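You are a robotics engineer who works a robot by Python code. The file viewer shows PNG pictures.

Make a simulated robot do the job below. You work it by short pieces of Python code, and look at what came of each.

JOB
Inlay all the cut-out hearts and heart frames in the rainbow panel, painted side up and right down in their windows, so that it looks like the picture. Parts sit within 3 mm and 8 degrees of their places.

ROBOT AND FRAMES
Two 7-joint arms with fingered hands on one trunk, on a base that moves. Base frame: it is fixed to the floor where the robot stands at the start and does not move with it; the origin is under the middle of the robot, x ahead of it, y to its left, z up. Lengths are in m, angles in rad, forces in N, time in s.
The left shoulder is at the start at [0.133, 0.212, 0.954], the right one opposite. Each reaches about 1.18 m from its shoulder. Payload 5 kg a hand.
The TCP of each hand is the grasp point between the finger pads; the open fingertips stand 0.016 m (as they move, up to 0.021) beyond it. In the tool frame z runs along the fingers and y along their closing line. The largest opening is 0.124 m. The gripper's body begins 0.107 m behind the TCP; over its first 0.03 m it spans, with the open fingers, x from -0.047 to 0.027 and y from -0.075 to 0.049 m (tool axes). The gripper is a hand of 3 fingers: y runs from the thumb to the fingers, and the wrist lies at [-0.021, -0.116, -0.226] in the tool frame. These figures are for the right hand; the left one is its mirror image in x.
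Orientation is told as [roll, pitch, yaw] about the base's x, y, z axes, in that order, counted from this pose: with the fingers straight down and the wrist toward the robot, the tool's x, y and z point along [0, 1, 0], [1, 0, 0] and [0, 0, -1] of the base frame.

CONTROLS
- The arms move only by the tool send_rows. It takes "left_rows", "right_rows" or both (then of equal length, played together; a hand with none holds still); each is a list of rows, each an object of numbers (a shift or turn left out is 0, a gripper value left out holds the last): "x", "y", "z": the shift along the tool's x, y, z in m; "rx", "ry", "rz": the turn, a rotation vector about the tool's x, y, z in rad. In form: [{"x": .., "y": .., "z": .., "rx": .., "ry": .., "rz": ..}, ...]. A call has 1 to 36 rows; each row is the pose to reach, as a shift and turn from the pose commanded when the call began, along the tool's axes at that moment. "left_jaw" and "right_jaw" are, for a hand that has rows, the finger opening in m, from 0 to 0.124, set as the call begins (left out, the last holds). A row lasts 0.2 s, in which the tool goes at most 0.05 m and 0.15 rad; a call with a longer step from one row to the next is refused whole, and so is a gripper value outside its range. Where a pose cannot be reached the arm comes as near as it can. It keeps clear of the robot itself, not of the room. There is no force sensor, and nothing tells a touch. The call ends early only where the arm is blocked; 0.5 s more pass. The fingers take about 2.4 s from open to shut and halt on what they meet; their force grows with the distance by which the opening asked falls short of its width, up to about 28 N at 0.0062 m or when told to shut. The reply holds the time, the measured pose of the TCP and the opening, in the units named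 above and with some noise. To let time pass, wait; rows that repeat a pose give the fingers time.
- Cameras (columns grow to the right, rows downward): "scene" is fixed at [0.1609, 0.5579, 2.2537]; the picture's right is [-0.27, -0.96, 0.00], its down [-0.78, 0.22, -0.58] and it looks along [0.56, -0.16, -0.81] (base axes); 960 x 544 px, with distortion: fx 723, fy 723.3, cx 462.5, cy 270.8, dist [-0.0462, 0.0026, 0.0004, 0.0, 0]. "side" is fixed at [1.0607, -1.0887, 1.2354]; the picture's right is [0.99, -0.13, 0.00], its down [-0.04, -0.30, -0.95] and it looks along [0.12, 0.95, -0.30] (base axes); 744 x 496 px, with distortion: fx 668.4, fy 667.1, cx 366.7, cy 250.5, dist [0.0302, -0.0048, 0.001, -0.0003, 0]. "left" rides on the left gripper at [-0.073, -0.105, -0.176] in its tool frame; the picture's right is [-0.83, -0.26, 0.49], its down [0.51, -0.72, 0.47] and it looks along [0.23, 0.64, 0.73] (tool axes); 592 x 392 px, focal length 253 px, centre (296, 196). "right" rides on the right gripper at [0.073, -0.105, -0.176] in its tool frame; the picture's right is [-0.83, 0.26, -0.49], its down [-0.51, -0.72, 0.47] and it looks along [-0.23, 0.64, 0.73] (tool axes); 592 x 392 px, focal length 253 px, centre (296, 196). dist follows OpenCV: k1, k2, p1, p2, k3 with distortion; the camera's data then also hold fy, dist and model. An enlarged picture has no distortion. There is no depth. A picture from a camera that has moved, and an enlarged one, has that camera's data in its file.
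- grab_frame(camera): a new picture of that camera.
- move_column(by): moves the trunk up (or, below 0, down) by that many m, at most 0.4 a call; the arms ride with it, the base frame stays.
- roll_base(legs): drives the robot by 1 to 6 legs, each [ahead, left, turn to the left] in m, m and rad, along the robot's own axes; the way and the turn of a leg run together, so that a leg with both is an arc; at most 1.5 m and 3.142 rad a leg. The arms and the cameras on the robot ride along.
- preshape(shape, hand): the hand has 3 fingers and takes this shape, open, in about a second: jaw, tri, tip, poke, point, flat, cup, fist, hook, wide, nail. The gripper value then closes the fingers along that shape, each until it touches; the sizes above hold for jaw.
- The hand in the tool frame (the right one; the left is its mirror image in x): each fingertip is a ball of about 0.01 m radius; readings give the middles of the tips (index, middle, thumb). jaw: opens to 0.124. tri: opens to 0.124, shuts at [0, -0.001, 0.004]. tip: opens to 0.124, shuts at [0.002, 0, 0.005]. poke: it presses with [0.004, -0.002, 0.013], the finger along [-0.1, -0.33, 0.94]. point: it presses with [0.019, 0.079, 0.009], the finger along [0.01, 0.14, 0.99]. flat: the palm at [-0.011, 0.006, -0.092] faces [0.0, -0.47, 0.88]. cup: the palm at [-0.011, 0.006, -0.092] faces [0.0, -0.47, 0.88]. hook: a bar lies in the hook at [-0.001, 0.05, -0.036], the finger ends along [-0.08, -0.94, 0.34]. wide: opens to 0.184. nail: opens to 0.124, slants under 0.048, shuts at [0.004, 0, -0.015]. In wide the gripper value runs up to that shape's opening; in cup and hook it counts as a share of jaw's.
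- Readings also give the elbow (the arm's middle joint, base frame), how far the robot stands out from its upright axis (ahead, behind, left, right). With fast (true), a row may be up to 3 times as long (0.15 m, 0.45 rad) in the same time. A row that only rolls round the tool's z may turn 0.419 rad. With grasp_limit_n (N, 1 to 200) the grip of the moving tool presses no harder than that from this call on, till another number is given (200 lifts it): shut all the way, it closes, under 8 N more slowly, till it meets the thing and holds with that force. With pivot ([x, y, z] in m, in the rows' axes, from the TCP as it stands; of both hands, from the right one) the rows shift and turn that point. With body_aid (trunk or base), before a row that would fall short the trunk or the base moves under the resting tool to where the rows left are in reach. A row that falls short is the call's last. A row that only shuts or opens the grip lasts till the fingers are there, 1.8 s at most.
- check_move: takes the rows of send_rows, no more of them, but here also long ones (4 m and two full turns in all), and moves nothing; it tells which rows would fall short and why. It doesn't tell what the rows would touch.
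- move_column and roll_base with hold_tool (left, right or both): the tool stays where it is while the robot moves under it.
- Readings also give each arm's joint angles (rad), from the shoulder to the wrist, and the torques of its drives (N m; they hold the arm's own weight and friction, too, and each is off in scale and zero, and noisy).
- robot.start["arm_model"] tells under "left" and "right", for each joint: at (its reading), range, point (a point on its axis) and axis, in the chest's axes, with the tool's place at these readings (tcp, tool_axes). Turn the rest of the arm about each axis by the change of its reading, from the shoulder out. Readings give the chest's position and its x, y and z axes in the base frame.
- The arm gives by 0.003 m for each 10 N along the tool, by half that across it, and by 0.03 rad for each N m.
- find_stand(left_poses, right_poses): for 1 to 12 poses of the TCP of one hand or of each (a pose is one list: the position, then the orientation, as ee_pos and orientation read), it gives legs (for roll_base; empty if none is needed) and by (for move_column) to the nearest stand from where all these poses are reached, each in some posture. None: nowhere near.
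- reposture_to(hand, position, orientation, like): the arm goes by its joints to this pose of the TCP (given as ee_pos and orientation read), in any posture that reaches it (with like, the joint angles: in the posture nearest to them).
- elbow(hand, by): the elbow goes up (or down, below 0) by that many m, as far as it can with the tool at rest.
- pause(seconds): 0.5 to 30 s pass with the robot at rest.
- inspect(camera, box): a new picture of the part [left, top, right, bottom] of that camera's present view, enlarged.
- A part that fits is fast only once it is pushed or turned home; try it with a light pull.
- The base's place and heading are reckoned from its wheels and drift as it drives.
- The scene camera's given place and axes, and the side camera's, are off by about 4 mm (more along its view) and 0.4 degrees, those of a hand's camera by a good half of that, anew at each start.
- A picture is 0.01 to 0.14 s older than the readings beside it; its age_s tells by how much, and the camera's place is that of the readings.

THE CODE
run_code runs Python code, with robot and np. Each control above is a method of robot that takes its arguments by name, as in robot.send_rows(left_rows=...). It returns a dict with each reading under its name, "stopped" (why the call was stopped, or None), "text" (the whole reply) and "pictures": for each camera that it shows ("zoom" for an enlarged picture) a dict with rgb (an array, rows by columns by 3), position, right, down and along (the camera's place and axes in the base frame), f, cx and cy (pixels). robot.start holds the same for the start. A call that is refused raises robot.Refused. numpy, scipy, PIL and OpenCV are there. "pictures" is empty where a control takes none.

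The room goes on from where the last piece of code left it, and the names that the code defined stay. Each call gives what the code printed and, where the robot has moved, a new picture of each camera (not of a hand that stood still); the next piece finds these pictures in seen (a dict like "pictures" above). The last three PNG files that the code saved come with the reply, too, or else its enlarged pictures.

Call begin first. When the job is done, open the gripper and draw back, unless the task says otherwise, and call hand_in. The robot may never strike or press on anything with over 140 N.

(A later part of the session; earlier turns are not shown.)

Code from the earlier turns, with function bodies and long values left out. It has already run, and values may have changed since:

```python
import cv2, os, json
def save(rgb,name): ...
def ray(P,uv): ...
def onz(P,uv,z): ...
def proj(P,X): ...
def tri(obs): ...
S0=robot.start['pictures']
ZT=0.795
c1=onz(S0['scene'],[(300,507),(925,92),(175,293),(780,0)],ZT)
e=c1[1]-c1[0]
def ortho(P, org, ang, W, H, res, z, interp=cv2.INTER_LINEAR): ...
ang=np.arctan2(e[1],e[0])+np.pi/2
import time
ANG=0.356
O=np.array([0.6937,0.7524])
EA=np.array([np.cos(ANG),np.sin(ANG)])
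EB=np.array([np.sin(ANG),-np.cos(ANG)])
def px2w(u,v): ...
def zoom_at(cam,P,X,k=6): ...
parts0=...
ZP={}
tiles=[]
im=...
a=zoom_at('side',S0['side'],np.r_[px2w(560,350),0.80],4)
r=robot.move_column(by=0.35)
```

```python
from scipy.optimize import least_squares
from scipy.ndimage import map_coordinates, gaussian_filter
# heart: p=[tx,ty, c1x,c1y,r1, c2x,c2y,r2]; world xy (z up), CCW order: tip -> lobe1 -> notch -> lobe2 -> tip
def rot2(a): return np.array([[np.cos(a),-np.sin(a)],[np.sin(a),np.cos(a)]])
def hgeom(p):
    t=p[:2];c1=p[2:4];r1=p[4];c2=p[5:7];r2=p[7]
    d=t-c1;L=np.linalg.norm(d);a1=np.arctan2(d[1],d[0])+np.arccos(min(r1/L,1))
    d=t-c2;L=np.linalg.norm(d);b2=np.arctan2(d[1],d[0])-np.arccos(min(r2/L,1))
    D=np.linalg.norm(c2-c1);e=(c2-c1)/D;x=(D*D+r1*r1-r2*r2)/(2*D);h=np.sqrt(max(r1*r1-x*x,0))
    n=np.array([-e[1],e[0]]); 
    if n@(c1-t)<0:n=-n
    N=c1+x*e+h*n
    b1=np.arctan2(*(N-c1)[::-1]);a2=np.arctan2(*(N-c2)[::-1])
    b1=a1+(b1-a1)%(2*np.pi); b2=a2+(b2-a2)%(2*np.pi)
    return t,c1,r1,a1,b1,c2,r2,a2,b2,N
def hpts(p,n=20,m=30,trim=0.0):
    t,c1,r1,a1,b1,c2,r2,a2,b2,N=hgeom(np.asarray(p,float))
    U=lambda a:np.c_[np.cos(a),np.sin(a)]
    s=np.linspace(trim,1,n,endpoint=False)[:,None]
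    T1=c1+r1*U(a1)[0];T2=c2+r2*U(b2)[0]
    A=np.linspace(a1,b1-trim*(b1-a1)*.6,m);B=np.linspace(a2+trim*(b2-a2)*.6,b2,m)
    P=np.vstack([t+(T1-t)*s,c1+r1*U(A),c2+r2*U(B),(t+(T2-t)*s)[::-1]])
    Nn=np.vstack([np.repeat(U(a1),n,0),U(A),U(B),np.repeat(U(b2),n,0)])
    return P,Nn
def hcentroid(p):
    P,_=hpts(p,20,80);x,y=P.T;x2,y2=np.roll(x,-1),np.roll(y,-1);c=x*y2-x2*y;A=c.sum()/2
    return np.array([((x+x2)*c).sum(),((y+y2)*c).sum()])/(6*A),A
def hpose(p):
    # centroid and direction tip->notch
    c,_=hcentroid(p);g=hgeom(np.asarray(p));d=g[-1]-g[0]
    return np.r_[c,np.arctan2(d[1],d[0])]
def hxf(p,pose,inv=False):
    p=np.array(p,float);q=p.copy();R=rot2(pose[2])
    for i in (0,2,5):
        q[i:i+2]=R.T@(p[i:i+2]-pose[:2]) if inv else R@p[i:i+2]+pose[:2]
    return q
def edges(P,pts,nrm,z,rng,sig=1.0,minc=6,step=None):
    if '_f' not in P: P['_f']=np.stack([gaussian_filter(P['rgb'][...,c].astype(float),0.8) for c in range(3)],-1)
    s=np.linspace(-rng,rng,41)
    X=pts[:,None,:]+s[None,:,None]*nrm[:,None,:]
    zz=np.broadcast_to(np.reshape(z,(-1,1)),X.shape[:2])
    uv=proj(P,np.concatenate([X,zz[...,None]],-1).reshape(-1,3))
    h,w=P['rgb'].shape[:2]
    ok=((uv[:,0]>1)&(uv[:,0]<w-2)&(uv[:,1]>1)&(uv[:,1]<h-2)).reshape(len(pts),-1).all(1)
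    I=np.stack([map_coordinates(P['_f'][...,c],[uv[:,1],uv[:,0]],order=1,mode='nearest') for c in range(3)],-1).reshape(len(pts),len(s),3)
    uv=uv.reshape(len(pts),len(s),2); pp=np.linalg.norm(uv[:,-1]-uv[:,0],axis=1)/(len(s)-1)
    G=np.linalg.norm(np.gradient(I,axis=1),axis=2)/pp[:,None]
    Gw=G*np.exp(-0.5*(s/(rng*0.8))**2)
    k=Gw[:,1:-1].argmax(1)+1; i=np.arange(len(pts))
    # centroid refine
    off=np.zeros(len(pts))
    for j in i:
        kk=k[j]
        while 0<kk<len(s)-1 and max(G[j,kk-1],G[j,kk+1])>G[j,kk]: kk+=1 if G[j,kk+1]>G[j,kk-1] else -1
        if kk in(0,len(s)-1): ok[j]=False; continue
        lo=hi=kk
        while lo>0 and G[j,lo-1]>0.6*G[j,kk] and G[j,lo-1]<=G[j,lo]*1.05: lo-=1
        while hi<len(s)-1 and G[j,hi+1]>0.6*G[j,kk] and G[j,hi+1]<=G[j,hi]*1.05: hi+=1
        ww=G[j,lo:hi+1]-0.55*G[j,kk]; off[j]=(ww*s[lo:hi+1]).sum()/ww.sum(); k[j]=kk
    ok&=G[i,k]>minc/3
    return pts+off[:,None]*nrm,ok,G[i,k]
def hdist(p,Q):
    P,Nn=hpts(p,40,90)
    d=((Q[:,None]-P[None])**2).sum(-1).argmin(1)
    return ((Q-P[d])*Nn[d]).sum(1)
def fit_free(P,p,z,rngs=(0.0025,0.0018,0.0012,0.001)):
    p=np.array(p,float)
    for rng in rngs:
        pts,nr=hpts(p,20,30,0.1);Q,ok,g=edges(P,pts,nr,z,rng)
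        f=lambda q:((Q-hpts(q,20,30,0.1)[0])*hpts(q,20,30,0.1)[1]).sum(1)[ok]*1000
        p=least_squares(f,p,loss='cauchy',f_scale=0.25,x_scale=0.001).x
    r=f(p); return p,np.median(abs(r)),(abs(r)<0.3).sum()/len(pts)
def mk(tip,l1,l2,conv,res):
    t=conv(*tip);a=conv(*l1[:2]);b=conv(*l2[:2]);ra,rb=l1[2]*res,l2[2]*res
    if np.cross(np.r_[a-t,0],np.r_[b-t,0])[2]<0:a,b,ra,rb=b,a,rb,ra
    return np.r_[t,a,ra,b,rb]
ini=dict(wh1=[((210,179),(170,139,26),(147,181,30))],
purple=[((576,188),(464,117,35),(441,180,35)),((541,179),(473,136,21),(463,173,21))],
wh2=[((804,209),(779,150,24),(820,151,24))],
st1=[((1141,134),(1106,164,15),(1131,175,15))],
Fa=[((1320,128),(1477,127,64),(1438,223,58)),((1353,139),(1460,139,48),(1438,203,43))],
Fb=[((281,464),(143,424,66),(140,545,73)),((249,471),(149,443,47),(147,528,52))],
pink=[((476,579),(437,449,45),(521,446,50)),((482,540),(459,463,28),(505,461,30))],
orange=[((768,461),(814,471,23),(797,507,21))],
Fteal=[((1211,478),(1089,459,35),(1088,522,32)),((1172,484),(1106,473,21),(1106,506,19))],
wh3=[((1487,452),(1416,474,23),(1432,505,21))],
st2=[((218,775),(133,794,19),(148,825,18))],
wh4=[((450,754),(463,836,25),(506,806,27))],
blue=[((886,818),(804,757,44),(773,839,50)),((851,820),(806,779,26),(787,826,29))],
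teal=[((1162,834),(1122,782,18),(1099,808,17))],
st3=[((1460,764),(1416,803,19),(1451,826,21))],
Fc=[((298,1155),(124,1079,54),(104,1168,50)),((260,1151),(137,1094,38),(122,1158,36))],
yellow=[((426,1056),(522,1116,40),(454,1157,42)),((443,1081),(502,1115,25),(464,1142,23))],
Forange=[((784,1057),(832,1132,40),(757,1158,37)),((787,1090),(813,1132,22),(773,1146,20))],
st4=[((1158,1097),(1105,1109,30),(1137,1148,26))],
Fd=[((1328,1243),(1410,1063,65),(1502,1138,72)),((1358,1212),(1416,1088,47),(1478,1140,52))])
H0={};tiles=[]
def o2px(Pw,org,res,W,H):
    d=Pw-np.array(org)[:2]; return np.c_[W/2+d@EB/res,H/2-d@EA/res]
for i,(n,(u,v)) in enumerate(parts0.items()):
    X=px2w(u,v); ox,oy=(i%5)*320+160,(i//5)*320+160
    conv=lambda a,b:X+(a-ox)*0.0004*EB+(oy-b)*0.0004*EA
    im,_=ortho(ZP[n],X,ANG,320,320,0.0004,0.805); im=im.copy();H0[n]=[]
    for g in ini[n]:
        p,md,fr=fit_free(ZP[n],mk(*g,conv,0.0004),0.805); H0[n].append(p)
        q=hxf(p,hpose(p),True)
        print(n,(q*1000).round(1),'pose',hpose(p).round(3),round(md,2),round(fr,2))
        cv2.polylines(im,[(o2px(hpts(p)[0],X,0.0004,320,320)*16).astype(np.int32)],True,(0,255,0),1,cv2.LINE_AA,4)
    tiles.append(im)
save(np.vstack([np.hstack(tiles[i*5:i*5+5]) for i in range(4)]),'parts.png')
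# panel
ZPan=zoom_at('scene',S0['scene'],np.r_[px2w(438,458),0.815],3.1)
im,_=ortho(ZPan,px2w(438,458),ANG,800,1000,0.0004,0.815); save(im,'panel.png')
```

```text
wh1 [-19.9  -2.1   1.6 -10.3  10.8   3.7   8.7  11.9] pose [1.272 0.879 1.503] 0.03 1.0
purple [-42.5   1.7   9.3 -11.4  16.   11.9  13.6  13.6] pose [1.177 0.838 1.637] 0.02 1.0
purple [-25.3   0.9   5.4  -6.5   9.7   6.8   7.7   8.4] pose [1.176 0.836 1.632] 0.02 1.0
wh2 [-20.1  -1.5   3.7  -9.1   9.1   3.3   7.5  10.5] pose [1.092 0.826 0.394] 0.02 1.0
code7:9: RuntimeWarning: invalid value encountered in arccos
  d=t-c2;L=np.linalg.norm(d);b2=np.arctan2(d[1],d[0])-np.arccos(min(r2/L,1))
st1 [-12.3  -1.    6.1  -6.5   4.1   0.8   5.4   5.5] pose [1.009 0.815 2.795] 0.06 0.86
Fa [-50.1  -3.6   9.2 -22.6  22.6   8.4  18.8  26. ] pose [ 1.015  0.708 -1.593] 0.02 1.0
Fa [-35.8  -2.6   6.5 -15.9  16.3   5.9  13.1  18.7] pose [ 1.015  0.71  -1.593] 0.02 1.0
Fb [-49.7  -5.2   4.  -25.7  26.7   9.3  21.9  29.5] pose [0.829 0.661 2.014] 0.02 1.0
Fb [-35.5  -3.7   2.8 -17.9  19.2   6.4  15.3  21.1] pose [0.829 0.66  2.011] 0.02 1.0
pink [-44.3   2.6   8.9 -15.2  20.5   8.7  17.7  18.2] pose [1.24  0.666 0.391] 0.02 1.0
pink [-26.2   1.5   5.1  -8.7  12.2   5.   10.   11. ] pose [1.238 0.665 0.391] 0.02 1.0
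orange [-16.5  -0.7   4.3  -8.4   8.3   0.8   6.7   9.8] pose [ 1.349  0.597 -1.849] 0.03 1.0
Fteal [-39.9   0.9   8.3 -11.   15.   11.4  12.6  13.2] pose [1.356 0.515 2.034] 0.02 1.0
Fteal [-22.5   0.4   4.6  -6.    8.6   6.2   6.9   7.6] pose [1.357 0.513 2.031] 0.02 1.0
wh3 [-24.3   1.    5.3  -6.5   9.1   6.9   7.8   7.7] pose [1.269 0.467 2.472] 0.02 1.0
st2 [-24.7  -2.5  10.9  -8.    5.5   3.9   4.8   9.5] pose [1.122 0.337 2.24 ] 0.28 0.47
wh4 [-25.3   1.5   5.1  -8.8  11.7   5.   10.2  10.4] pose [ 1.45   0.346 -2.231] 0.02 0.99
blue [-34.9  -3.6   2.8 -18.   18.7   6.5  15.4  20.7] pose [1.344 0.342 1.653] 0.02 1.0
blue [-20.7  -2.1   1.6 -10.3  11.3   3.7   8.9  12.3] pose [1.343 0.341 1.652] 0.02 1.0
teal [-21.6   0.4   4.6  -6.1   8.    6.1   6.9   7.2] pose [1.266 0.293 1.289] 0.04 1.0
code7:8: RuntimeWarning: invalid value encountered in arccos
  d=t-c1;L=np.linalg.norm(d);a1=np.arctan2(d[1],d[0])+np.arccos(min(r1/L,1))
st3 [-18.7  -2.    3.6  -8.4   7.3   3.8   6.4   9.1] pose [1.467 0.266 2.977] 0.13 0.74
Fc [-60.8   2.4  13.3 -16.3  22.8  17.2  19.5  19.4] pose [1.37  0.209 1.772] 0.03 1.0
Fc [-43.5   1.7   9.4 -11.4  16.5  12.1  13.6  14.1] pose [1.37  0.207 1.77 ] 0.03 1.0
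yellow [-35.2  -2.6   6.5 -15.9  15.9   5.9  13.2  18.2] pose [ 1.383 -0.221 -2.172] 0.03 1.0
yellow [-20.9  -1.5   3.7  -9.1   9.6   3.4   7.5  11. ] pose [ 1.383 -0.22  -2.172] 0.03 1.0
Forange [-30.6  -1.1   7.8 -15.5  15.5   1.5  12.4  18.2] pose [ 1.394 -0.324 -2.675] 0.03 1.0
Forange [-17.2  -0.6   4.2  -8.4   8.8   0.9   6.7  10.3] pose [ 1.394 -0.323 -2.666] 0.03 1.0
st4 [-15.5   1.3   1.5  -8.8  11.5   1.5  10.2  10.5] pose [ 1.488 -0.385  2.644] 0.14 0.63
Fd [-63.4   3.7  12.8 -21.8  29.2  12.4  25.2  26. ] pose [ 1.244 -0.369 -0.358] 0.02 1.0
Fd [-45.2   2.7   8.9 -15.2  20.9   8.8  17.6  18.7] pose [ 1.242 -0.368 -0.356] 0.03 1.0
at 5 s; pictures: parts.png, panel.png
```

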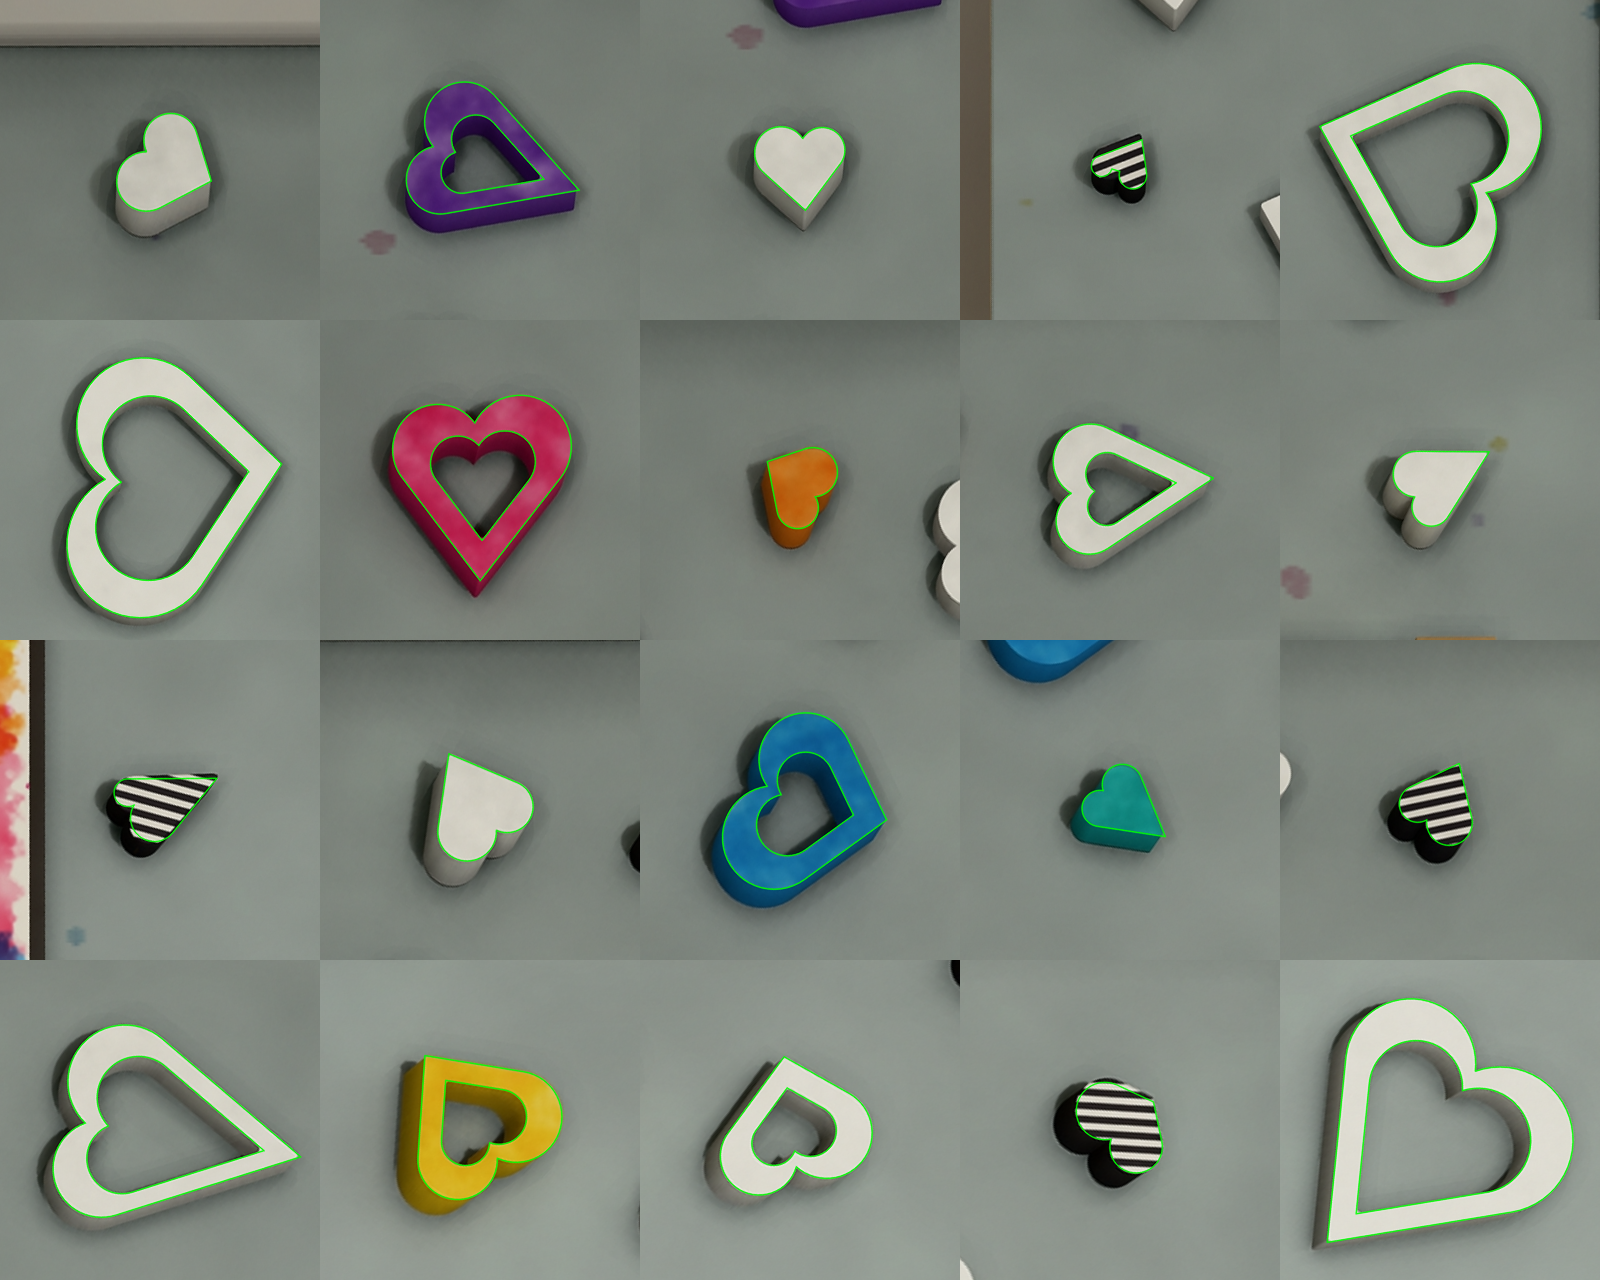

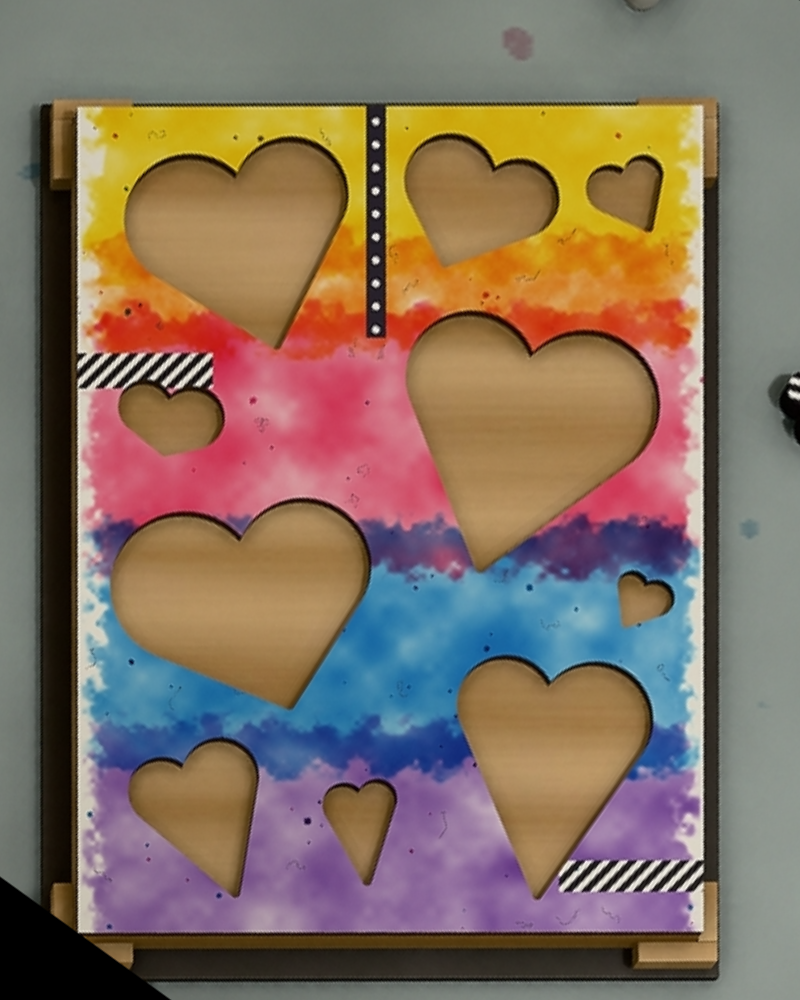

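```python
import warnings; warnings.filterwarnings('ignore')
wini=dict(Wy=((277,349),(189,217,63),(287,198,61)),Wo=((443,267),(448,177,43),(519,199,40)),Ws3=((651,233),(610,187,23),(644,174,19)),
Wp=((480,573),(472,376,66),(586,403,73)),Ws4=((166,456),(146,407,27),(195,417,29)),Wb=((291,709),(186,586,75),(303,566,68)),
Ws1=((623,627),(633,585,14),(657,599,17)),Wt=((237,898),(163,791,34),(220,777,39)),Ws2=((367,888),(344,803,21),(378,797,19)),Wv=((537,902),(508,706,51),(594,720,59)))
X=px2w(438,458); conv=lambda a,b:X+(a-400)*0.0004*EB+(500-b)*0.0004*EA
im,_=ortho(ZPan,X,ANG,800,1000,0.0004,0.815); im=im.copy()
W0={}
for n,g in wini.items():
    p=mk(*g,conv,0.0004); ZP[n]=zoom_at('scene',S0['scene'],np.r_[hpose(p)[:2],0.815])
    p,md,fr=fit_free(ZP[n],p,0.815,(0.0015,0.001,0.0008)); W0[n]=p
    print(n,(hxf(p,hpose(p),True)*1000).round(1),'pose',hpose(p).round(3),round(md,2),round(fr,2))
    cv2.polylines(im,[(o2px(hpts(p)[0],X,0.0004,800,1000)*16).astype(np.int32)],True,(0,255,0),1,cv2.LINE_AA,4)
save(im,'panel.png')
a=zoom_at('side',S0['side'],np.r_[px2w(480,420),0.81],6); save(a['rgb'],'s2.png'); SP1=a
save(ZP['Wb']['rgb'],'s3.png')
```

```text
Wy [-50.9  -3.7   9.3 -22.7  23.1   8.3  18.8  26.6] pose [1.095 0.584 0.584] 0.02 1.0
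Wo [-31.4  -1.1   7.7 -15.5  16.    1.6  12.4  18.7] pose [ 1.14   0.5   -0.122] 0.02 1.0
Ws3 [-19.6  -1.9   3.5  -8.    8.1   3.7   6.3   9.7] pose [1.164 0.444 0.765] 0.02 1.0
Wp [-64.1   3.8  12.7 -21.8  29.7  12.4  25.2  26.5] pose [1.063 0.451 0.114] 0.02 1.0
Ws4 [-16.5   1.6   0.4  -8.3  12.8   2.7  10.9  11. ] pose [1.016 0.584 0.246] 0.03 0.96
Wb [-50.4  -5.2   4.1 -25.7  27.3   9.1  21.9  30.1] pose [0.96  0.532 0.635] 0.02 1.0
Ws1 [-14.7   1.5   2.7  -4.6   7.4   2.6   6.    6.2] pose [ 1.013  0.382 -0.136] 0.02 1.0
Wt [-41.    0.8   8.5 -11.1  15.5  11.4  12.7  13.8] pose [0.874 0.518 0.737] 0.03 1.0
Ws2 [-28.5  -0.4   8.7  -7.    8.    7.2   6.2   8.9] pose [0.89  0.456 0.436] 0.02 1.0
Wv [-61.9   2.3  13.6 -16.4  23.3  17.1  19.4  20. ] pose [0.943 0.395 0.29 ] 0.02 0.99
at 5 s; pictures: panel.png, s2.png, s3.png
```

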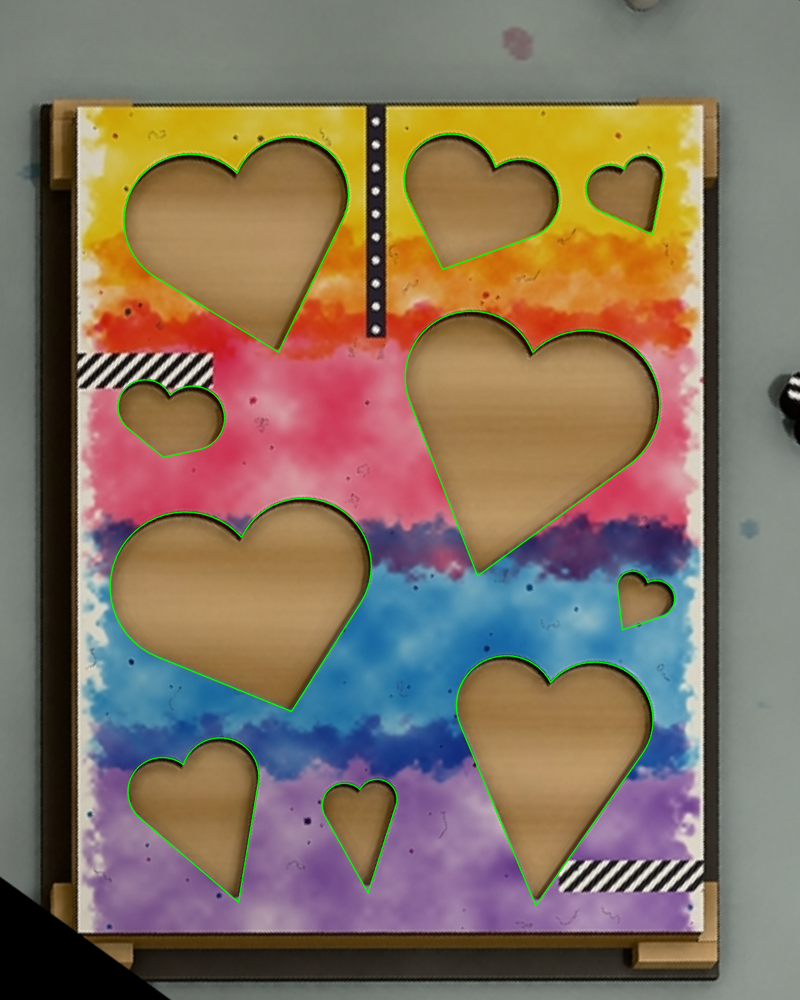

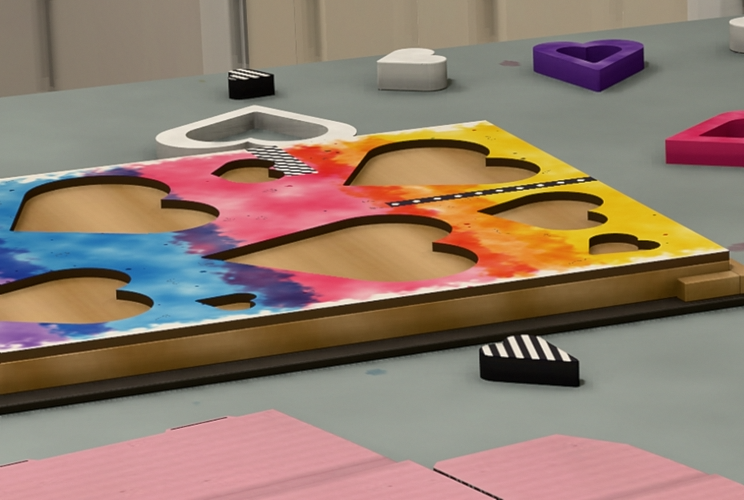

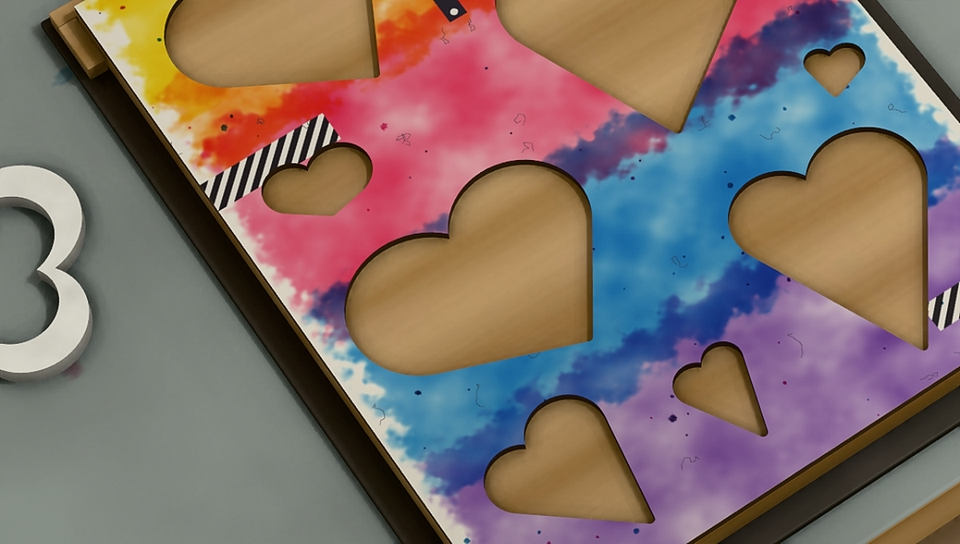

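```python
from scipy.spatial.transform import Rotation as Rot
AM=robot.start['arm_model']
R0=np.array([[0,1,0],[1,0,0],[0,0,-1.]]).T
def ori2R(o): return Rot.from_euler('xyz',o).as_matrix()@R0
def R2ori(R): return Rot.from_matrix(R@R0.T).as_euler('xyz')
def Rz(y): return ori2R([0,0,y])
def rodr(a,t):
    K=np.array([[0,-a[2],a[1]],[a[2],0,-a[0]],[-a[1],a[0],0]]);return np.eye(3)+np.sin(t)*K+(1-np.cos(t))*K@K
ARM={h:dict(at=np.array(AM[h]['at']),rng=np.array(AM[h]['range']),pt=np.array(AM[h]['point']),ax=np.array(AM[h]['axis'])/np.linalg.norm(AM[h]['axis'],axis=1,keepdims=True),tcp=np.array(AM[h]['tcp']),R=Rot.from_matrix(np.array(AM[h]['tool_axes']).T).as_matrix()) for h in AM}
def fk(q,chest,h='right'):
    A=ARM[h];p,R=chest;R=R.copy();t=p.copy();pts=[];axs=[]
    for i in range(7):
        pts.append(R@A['pt'][i]+t);axs.append(R@A['ax'][i])
        Ri=rodr(A['ax'][i],q[i]-A['at'][i]);t=t+R@(A['pt'][i]-Ri@A['pt'][i]);R=R@Ri
    return R@A['tcp']+t,R@A['R'],np.array(pts),np.array(axs)
def chest_of(r): return np.array(r['chest position']),Rot.from_matrix(np.array(r['chest axes']).T).as_matrix()
p,R,pts,axs=fk(r['right_joint angles'],chest_of(r)); print(p,R2ori(R),r['right_ee_pos']); print(pts)
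def ik(p,R,chest,q0,h='right',it=60,mar=0.03):
    A=ARM[h];q=np.array(q0,float);lo,hi=A['rng'][:,0]+mar,A['rng'][:,1]-mar
    for k in range(it):
        pp,RR,pts,axs=fk(q,chest,h)
        e=np.r_[p-pp,0.3*Rot.from_matrix(R@RR.T).as_rotvec()]
        if np.linalg.norm(e)<2e-4:break
        J=np.vstack([np.cross(axs,pp-pts).T,0.3*axs.T])
        for _ in range(2):
            dq=J.T@np.linalg.solve(J@J.T+1e-4*np.eye(6),e)
            bad=((q>=hi-1e-6)&(dq>0))|((q<=lo+1e-6)&(dq<0))
            if not bad.any():break
            J[:,bad]=0
        dq*=min(1,0.4/max(abs(dq).max(),1e-9));q=np.clip(q+dq,lo,hi)
    return q,np.linalg.norm(e)
def tab(a,b): return O+a*EA+b*EB
def w2t(x): d=np.array(x)[:2]-O; return np.array([d@EA,d@EB])
def chest_at(a,b,hd,z=1.3175):
    s=(z-0.9669)/(1.3175-0.9669); pit=0.7465+s*(0.3464-0.7465); fx=0.1196+s*(0.0321-0.1196)
    Rb=Rot.from_euler('z',hd).as_matrix()
    return np.r_[tab(a,b),0]+Rb@np.array([fx,0,z]),Rb@Rot.from_euler('y',pit).as_matrix()
MATCH=dict(Fa='Wy',Fb='Wb',Fc='Wv',Fd='Wp',Forange='Wo',Fteal='Wt',st1='Ws1',st2='Ws2',st3='Ws3',st4='Ws4',yellow='Fa',blue='Fb',purple='Fc',pink='Fd',orange='Forange',teal='Fteal',wh1='blue',wh2='yellow',wh3='purple',wh4='pink')
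def root(n):
    while n in MATCH:n=MATCH[n]
    return n
wrap=lambda a:(a+np.pi)%(2*np.pi)-np.pi
for n in MATCH: print(n,w2t(hpose(H0[n][0])).round(3),w2t(hpose(W0[root(n)])).round(3),np.degrees(wrap(hpose(W0[root(n)])[2]-hpose(H0[n][0])[2])).round(0))
def yawmap(xy,ch,z=0.83):
    s=''
    seeds=[r['right_joint angles'],[1.0,0.5,0,1.0,0,0,0],[1.0,0.8,-1,1.0,1.5,-1,0],[1.0,0.3,0.5,1.0,-1.5,1,1.5],[1.0,0.3,0.5,1.0,0,1,-2],[1.0,0.6,-0.5,1.0,1.5,1,2]]
    for y in np.radians(np.arange(-180,180,15)):
        s+='#' if any(ik(np.r_[xy,z],Rz(y+ANG),ch,q,it=40)[1]<1e-3 for q in seeds) else '.'
    return s
t0=time.time()
for st in [(-0.42,0.42,ANG,1.2),(-0.42,0.42,ANG,1.3)]:
    ch=chest_at(*st);print(st)
    for n in ['Fd','st4','Fa','st3','wh4','wh1']: print(n.ljust(5),yawmap(hpose(H0[n][0])[:2],ch))
    for n in ['Wy','Wv']: print(n.ljust(5),yawmap(hpose(W0[n])[:2],ch))
print(time.time()-t0)
```

```text
[0.7286 0.0757 1.3802] [0.0014 0.0029 0.0012] [0.7288, 0.0738, 1.3801]
[[ 0.0509 -0.1279  1.3107]
 [ 0.0509 -0.2117  1.3107]
 [ 0.1913 -0.2414  1.3105]
 [ 0.5248 -0.283   1.3323]
 [ 0.5773 -0.1794  1.4205]
 [ 0.6135  0.054   1.6061]
 [ 0.6465  0.0541  1.562 ]]
Fa [0.286 0.153] [0.318 0.298] 125.0
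Fb [0.095 0.133] [0.172 0.299] -79.0
Fc [0.445 0.745] [0.109 0.422] -85.0
Fd [0.125 1.243] [0.241 0.412] 27.0
Forange [0.281 1.253] [0.33  0.392] 146.0
Fteal [0.538 0.453] [0.087 0.282] -74.0
st1 [0.317 0.051] [0.17  0.459] -168.0
st2 [0.257 0.538] [0.081 0.346] -103.0
st3 [0.555 0.726] [0.333 0.453] -127.0
st4 [0.348 1.342] [0.243 0.27 ] -137.0
yellow [0.306 1.153] [0.318 0.298] 158.0
blue [0.466 0.612] [0.172 0.299] -58.0
purple [0.483 0.088] [0.109 0.422] -77.0
pink [0.482 0.272] [0.241 0.412] -16.0
orange [0.56  0.374] [0.33  0.392] 99.0
teal [0.376 0.63 ] [0.087 0.282] -32.0
wh1 [0.586 0.083] [0.172 0.299] -50.0
wh2 [0.399 0.069] [0.318 0.298] 11.0
wh3 [0.439 0.468] [0.109 0.422] -125.0
wh4 [0.567 0.644] [0.241 0.412] 134.0
(-0.42, 0.42, 0.356, 1.2)
Fd    ########################
st4   ......######............
Fa    #.....##################
st3   .....#############......
wh4   ......############......
wh1   ........................
Wy    ##...###################
Wv    ##......################
(-0.42, 0.42, 0.356, 1.3)
Fd    ###################...##
st4   ........##..............
Fa    .......################.
st3   .......#########........
wh4   .......#########........
wh1   ........................
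Wy    ##...###################
Wv    ##......################
14.364619970321655
at 5 s; pictures: none, as the robot has not moved
```

```python
print(onz(seen['left'],[(570,365),(588,385)],0.15))
ch=chest_of(r)
for q in ([-0.3,0.35,0,1.2,0,0,0],[-0.4,0.4,0,1.4,0,-0.8,0],[-0.3,0.4,0,1.0,0,-0.8,0],[-0.4,0.4,0,1.4,1.5,-0.8,0],[-0.4,0.4,0,1.4,0,0.8,0]):
    p,R,pts,_=fk(q,ch,'left'); print(q,p,R2ori(R),'elbow',pts[3],'wrist',pts[5])
for y in (-1.5,-2.0):
  for p in ([0.35,0.53,0.95],[0.25,0.55,0.8]):
    print(y,p,ik(np.array(p),Rz(y),ch,r['left_joint angles'],'left'))
print(robot.check_move(left_rows=[dict(z=0.45)])['text'])
```

```text
[[0.1305 0.1544 0.15  ]
 [0.069  0.151  0.15  ]]
[-0.3, 0.35, 0, 1.2, 0, 0, 0] [0.1126 0.4669 0.3104] [ 0.2794  0.1176 -0.1828] elbow [-0.1912  0.3757  0.9303] wrist [0.0176 0.4421 0.5452]
[-0.4, 0.4, 0, 1.4, 0, -0.8, 0] [-0.0484  0.5111  0.3632] [0.4176 0.7882 0.0252] elbow [-0.222   0.398   0.9628] wrist [0.024  0.441  0.5968]
[-0.3, 0.4, 0, 1.0, 0, -0.8, 0] [-0.1936  0.5817  0.3302] [0.656  1.036  0.3355] elbow [-0.1859  0.398   0.9373] wrist [-0.0538  0.5026  0.5275]
[-0.4, 0.4, 0, 1.4, 1.5, -0.8, 0] [0.0615 0.2542 0.4281] [-0.9008  0.8292  0.2649] elbow [-0.222   0.398   0.9628] wrist [0.024  0.441  0.5969]
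[-0.4, 0.4, 0, 1.4, 0, 0.8, 0] [0.2554 0.3777 0.5121] [ 0.3931 -0.7274 -0.5485] elbow [-0.222   0.398   0.9628] wrist [0.024  0.441  0.5968]
-1.5 [0.35, 0.53, 0.95] (array([-0.0314,  0.8036,  0.7141,  2.0157,  1.6684, -1.9378, -1.3276]), np.float64(1.4211123761350121e-05))
-1.5 [0.25, 0.55, 0.8] (array([-0.1811,  0.5269,  0.7801,  1.9466,  1.408 , -1.9506, -1.697 ]), np.float64(7.93172491509967e-06))
-2.0 [0.35, 0.53, 0.95] (array([-0.077 ,  1.0261,  0.5488,  1.9682,  1.7918, -1.9663, -1.7024]), np.float64(1.42757148364137e-05))
-2.0 [0.25, 0.55, 0.8] (array([-0.276 ,  0.7709,  0.5942,  1.9279,  1.4982, -1.938 , -2.0093]), np.float64(1.145942653147587e-06))
every row is in reach
left fingertips at the last pose, as now bent (base frame): [[0.424, 0.521, 0.97], [0.424, 0.546, 0.969], [0.281, 0.53, 0.972]]
at 5 s; pictures: scene, side
```

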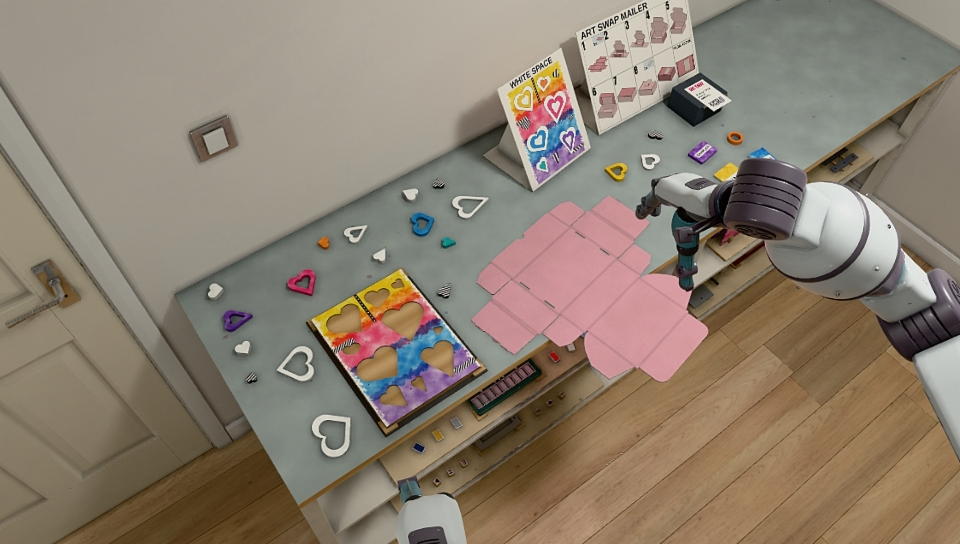

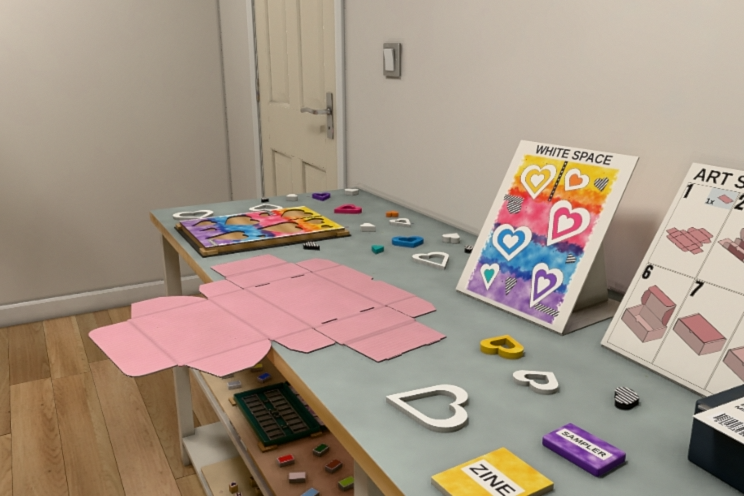

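```python
LAST={'r':r}
def cur(h='right'):
    r=LAST['r']; return np.array(r[h+'_ee_pos']),ori2R(r[h+'_orientation'])
def mkrows(p0,Ra,way,v=0.04,w=0.12):
    rows=[];p,R=p0,Ra
    for p1,R1 in way:
        rv=Rot.from_matrix(R.T@R1).as_rotvec()
        n=max(1,int(np.ceil(max(np.linalg.norm(p1-p)/v,np.linalg.norm(rv)/w)-1e-9)))
        for k in range(1,n+1):
            pk=p+(p1-p)*k/n;Rk=R@Rot.from_rotvec(rv*k/n).as_matrix()
            rows.append((pk,Rk))
        p,R=p1,R1
    return rows
def rel(p0,Ra,poses):
    out=[]
    for pk,Rk in poses:
        d=Ra.T@(pk-p0);q=Rot.from_matrix(Ra.T@Rk).as_rotvec()
        out.append(dict(x=float(d[0]),y=float(d[1]),z=float(d[2]),rx=float(q[0]),ry=float(q[1]),rz=float(q[2])))
    return out
p0,Ra=cur('left')
rows=rel(p0,Ra,mkrows(p0,Ra,[(np.array([0.28,0.58,0.85]),Rz(-1.5))]))
print(robot.check_move(left_rows=rows)['text'])
r=robot.send_rows(left_rows=rows); LAST['r']=r; print(r['text'])
```

```text
every row is in reach
left fingertips at the last pose, as now bent (base frame): [[0.276, 0.508, 0.847], [0.301, 0.51, 0.846], [0.275, 0.652, 0.849]]
time_s: 8.3
left_ee_pos: [0.2796, 0.5804, 0.851]
left_orientation: [0.003, -0.007, -1.499]
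left_grip_width: 0.1237
left_shape: jaw
left_fingertips: [[-0.0092, 0.0717, 0.0038], [0.0155, 0.0718, 0.005], [-0.0003, -0.0721, 0.0021]]
left_joint angles: [-0.389, 0.829, 0.754, 1.902, 1.682, -1.691, -1.637]
left_joint torques: [-0.08, 25.57, 14.73, 6.73, 1.36, -0.31, -0.08]
left_elbow: [-0.1376, 0.5815, 1.0662]
right_ee_pos: [0.7274, 0.0748, 1.3831]
right_orientation: [0.0, -0.001, -0.002]
right_grip_width: 0.1235
right_shape: jaw
right_fingertips: [[0.0088, 0.0706, 0.0044], [-0.0162, 0.0711, 0.0039], [0.0001, -0.0711, 0.0018]]
right_joint angles: [1.904, 0.204, -0.895, 1.616, 0.88, -2.011, 1.025]
right_joint torques: [61.02, -2.25, 17.53, 0.09, -0.39, 0.66, -0.02]
right_elbow: [0.5251, -0.2793, 1.332]
left joints allow a turn about the tool's z of: [1.92, -6.283]
trunk travel left (down, up): [-0.5, 0.063]
robot x, y, heading: [-0.0021, 0.0011, 0.005]
stands out: [0.823, 0.26, 0.784, 0.368]
chest position: [0.0305, -0.0004, 1.32]
chest axes: [[0.9423, 0.0, -0.3347], [0.0, 1.0, -0.0001], [0.3347, 0.0001, 0.9423]]
at 8 s; pictures: scene, left, side
```

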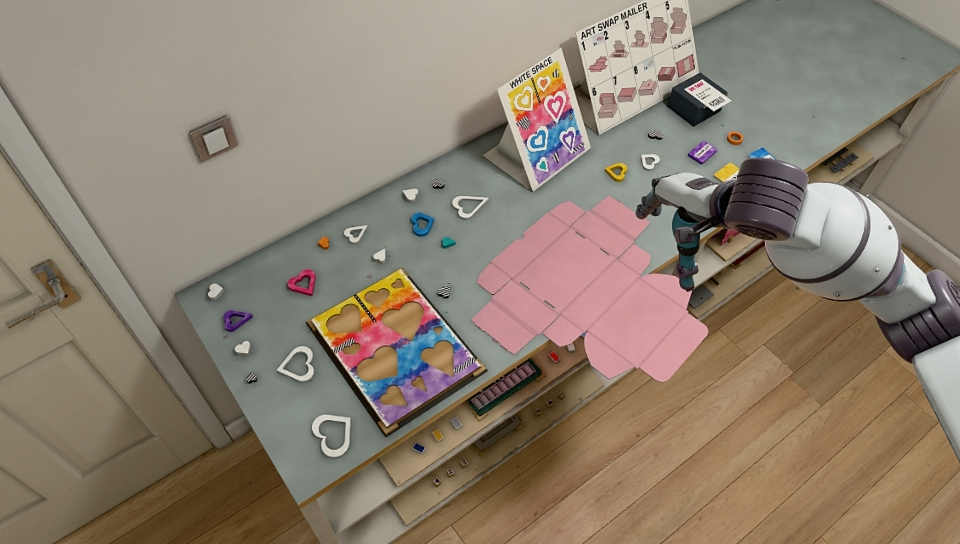

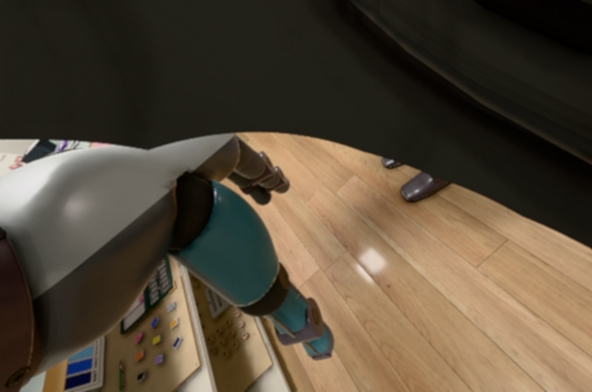

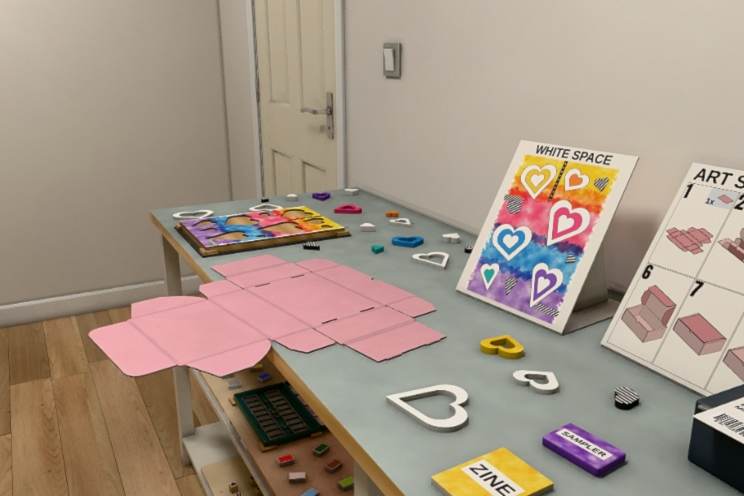

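```python
ch=chest_of(r)
q=[-0.7,0.5,0,1.6,0.3,-0.6,-1.0]
p,R,pts,_=fk(q,ch,'left'); print(p,R2ori(R),pts[3],pts[5])
r=robot.reposture_to(hand='left',position=p.tolist(),orientation=R2ori(R).tolist(),like=q); LAST['r']=r; print(r['text'])
print(onz(seen['left'],[(403,195),(385,165)],0.03))
```

```text
[-0.1337  0.5081  0.4342] [ 0.0096  0.7519 -1.1689] [-0.295   0.4406  1.0702] [-0.0889  0.4516  0.6782]
time_s: 11.1
left_ee_pos: [-0.1338, 0.5081, 0.4342]
left_orientation: [0.007, 0.752, -1.168]
left_grip_width: 0.1237
left_shape: jaw
left_fingertips: [[-0.0092, 0.0717, 0.0038], [0.0155, 0.0718, 0.005], [-0.0003, -0.0721, 0.0021]]
left_joint angles: [-0.702, 0.48, 0.023, 1.604, 0.311, -0.607, -1.037]
left_joint torques: [-21.18, 11.09, 3.87, 4.75, 0.2, -0.19, -0.33]
left_elbow: [-0.3007, 0.4342, 1.07]
right_ee_pos: [0.7274, 0.0747, 1.3834]
right_orientation: [0.0, -0.001, -0.002]
right_grip_width: 0.1235
right_shape: jaw
right_fingertips: [[0.0088, 0.0706, 0.0044], [-0.0162, 0.0711, 0.0039], [0.0001, -0.0711, 0.0018]]
right_joint angles: [1.906, 0.204, -0.894, 1.614, 0.88, -2.012, 1.025]
right_joint torques: [61.1, -1.35, 17.82, 1.96, -0.58, 0.78, -0.08]
right_elbow: [0.5245, -0.2809, 1.3291]
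trunk travel left (down, up): [-0.5, 0.063]
robot x, y, heading: [-0.0021, 0.0011, 0.005]
stands out: [0.823, 0.394, 0.575, 0.368]
chest position: [0.0314, 0.0003, 1.3193]
chest axes: [[0.9418, 0.0, -0.3362], [0.0, 1.0, -0.0001], [0.3362, 0.0001, 0.9418]]
[[ 0.1148  0.1008  0.03  ]
 [ 0.1131 -0.0842  0.03  ]]
at 11 s; pictures: scene, left, side
```

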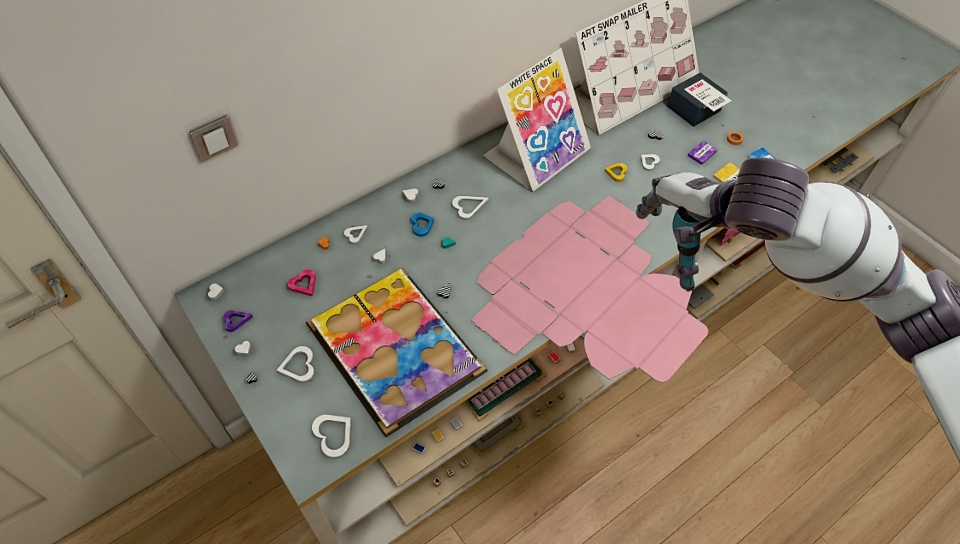

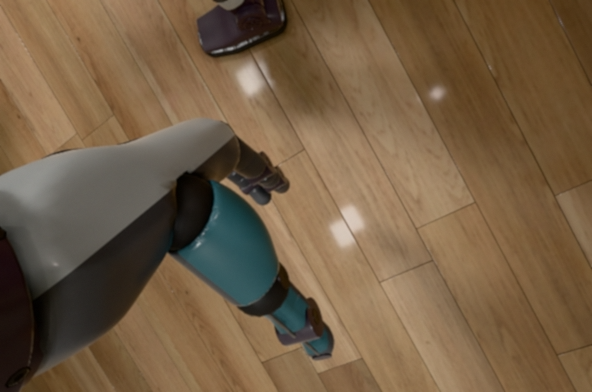

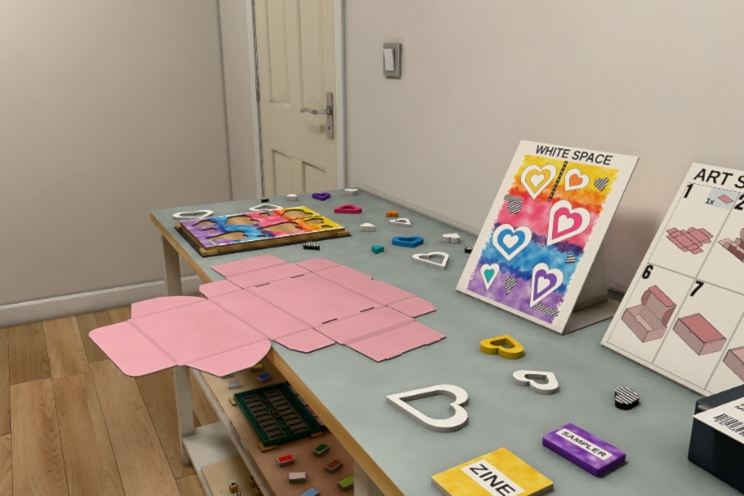

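```python
CMD={}
def sync():
    p,R=cur('right'); CMD['p']=p; CMD['R']=R
def send(poses,jaw=None,check=True,**kw):
    out=None
    for i in range(0,len(poses),36):
        chunk=poses[i:i+36]; rows=rel(CMD['p'],CMD['R'],chunk)
        if check:
            c=robot.check_move(right_rows=rows)
            if 'every row is in reach' not in c['text']: raise RuntimeError(c['text'])
        a=dict(right_rows=rows,**kw)
        if jaw is not None and i==0: a['right_jaw']=float(jaw)
        out=robot.send_rows(**a); LAST['r']=out
        CMD['p'],CMD['R']=chunk[-1][0].copy(),chunk[-1][1].copy()
        if out['stopped']: print('STOPPED',out['stopped']); sync(); raise RuntimeError('stopped: '+str(out['stopped']))
    return out
def go(*way,v=0.04,w=0.12,jaw=None,hold=0,**kw):
    poses=mkrows(CMD['p'],CMD['R'],[(np.array(p,float),R) for p,R in way],v,w); poses+=[poses[-1]]*hold
    return send(poses,jaw,**kw)
def grip(jaw,**kw): return send([(CMD['p'],CMD['R'])],jaw,check=False,**kw)
def err():
    p,R=cur(); return ((p-CMD['p'])*1000).round(1),(Rot.from_matrix(R@CMD['R'].T).as_rotvec()*1000).round(1)
def shape(s):
    LAST['r']=robot.preshape(shape=s,hand='right'); return LAST['r']
sync()
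r=go(([0.80,-0.05,1.0],Rz(0))); print(err(), r['right_joint angles'])
tiles=[]
for s,wd in [('jaw',0.10),('jaw',0.05),('jaw',0.025),('tip',0.05),('tip',0.025),('tri',0.03),('nail',0.06),('nail',0.035),('nail',0.02)]:
    if LAST['r']['right_shape']!=s: shape(s)
    r=grip(wd); print(s,wd,r['right_grip_width'],r['right_fingertips'])
    zz=zoom_at('side',S0['side'],CMD['p']+[0,0,0.03],6); im=zz['rgb'].copy()
    cv2.putText(im,f'{s} {wd}',(5,25),0,0.8,(255,255,0),2)
    c=proj(zz,np.array(r['right_ee_pos']))[0]; cv2.circle(im,(int(c[0]),int(c[1])),3,(255,0,0),-1)
    tiles.append(im[:,100:644])
save(np.vstack([np.hstack(tiles[i*3:i*3+3]) for i in range(3)]),'shapes.png')
```

```text
(array([-0.1,  0.8,  0.9]), array([-0., -1., -2.])) [1.564, 0.574, -1.29, 1.714, 0.726, -1.388, 1.1]
jaw 0.1 0.0985 [[0.0089, 0.0584, 0.004], [-0.0148, 0.0591, 0.0047], [0.0001, -0.0582, 0.0039]]
jaw 0.05 0.0466 [[0.008, 0.033, 0.0053], [-0.0154, 0.034, 0.0046], [-0.0003, -0.0342, 0.0044]]
jaw 0.025 0.0245 [[0.008, 0.0187, 0.005], [-0.0146, 0.0203, 0.005], [-0.0002, -0.0216, 0.0029]]
tip 0.05 0.051 [[-0.0002, 0.035, 0.0053], [-0.0129, -0.0039, -0.057], [-0.0009, -0.0362, 0.0031]]
tip 0.025 0.0215 [[0.0019, 0.0211, 0.0051], [-0.0129, -0.0039, -0.057], [-0.0005, -0.0229, 0.0038]]
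tri 0.03 0.031 [[0.0121, 0.0233, 0.0052], [-0.012, 0.0243, 0.0052], [0.0, -0.025, 0.0038]]
nail 0.06 0.0624 [[0.001, 0.0388, -0.0019], [-0.0125, -0.0054, -0.057], [0.0013, -0.039, -0.0045]]
nail 0.035 0.0356 [[0.0042, 0.0285, -0.0151], [-0.013, -0.0044, -0.057], [0.0026, -0.0289, -0.0157]]
nail 0.02 0.021 [[0.0051, 0.0199, -0.0143], [-0.013, -0.0044, -0.057], [0.0028, -0.0214, -0.0161]]
at 32 s; pictures: scene, right, side, shapes.png
```

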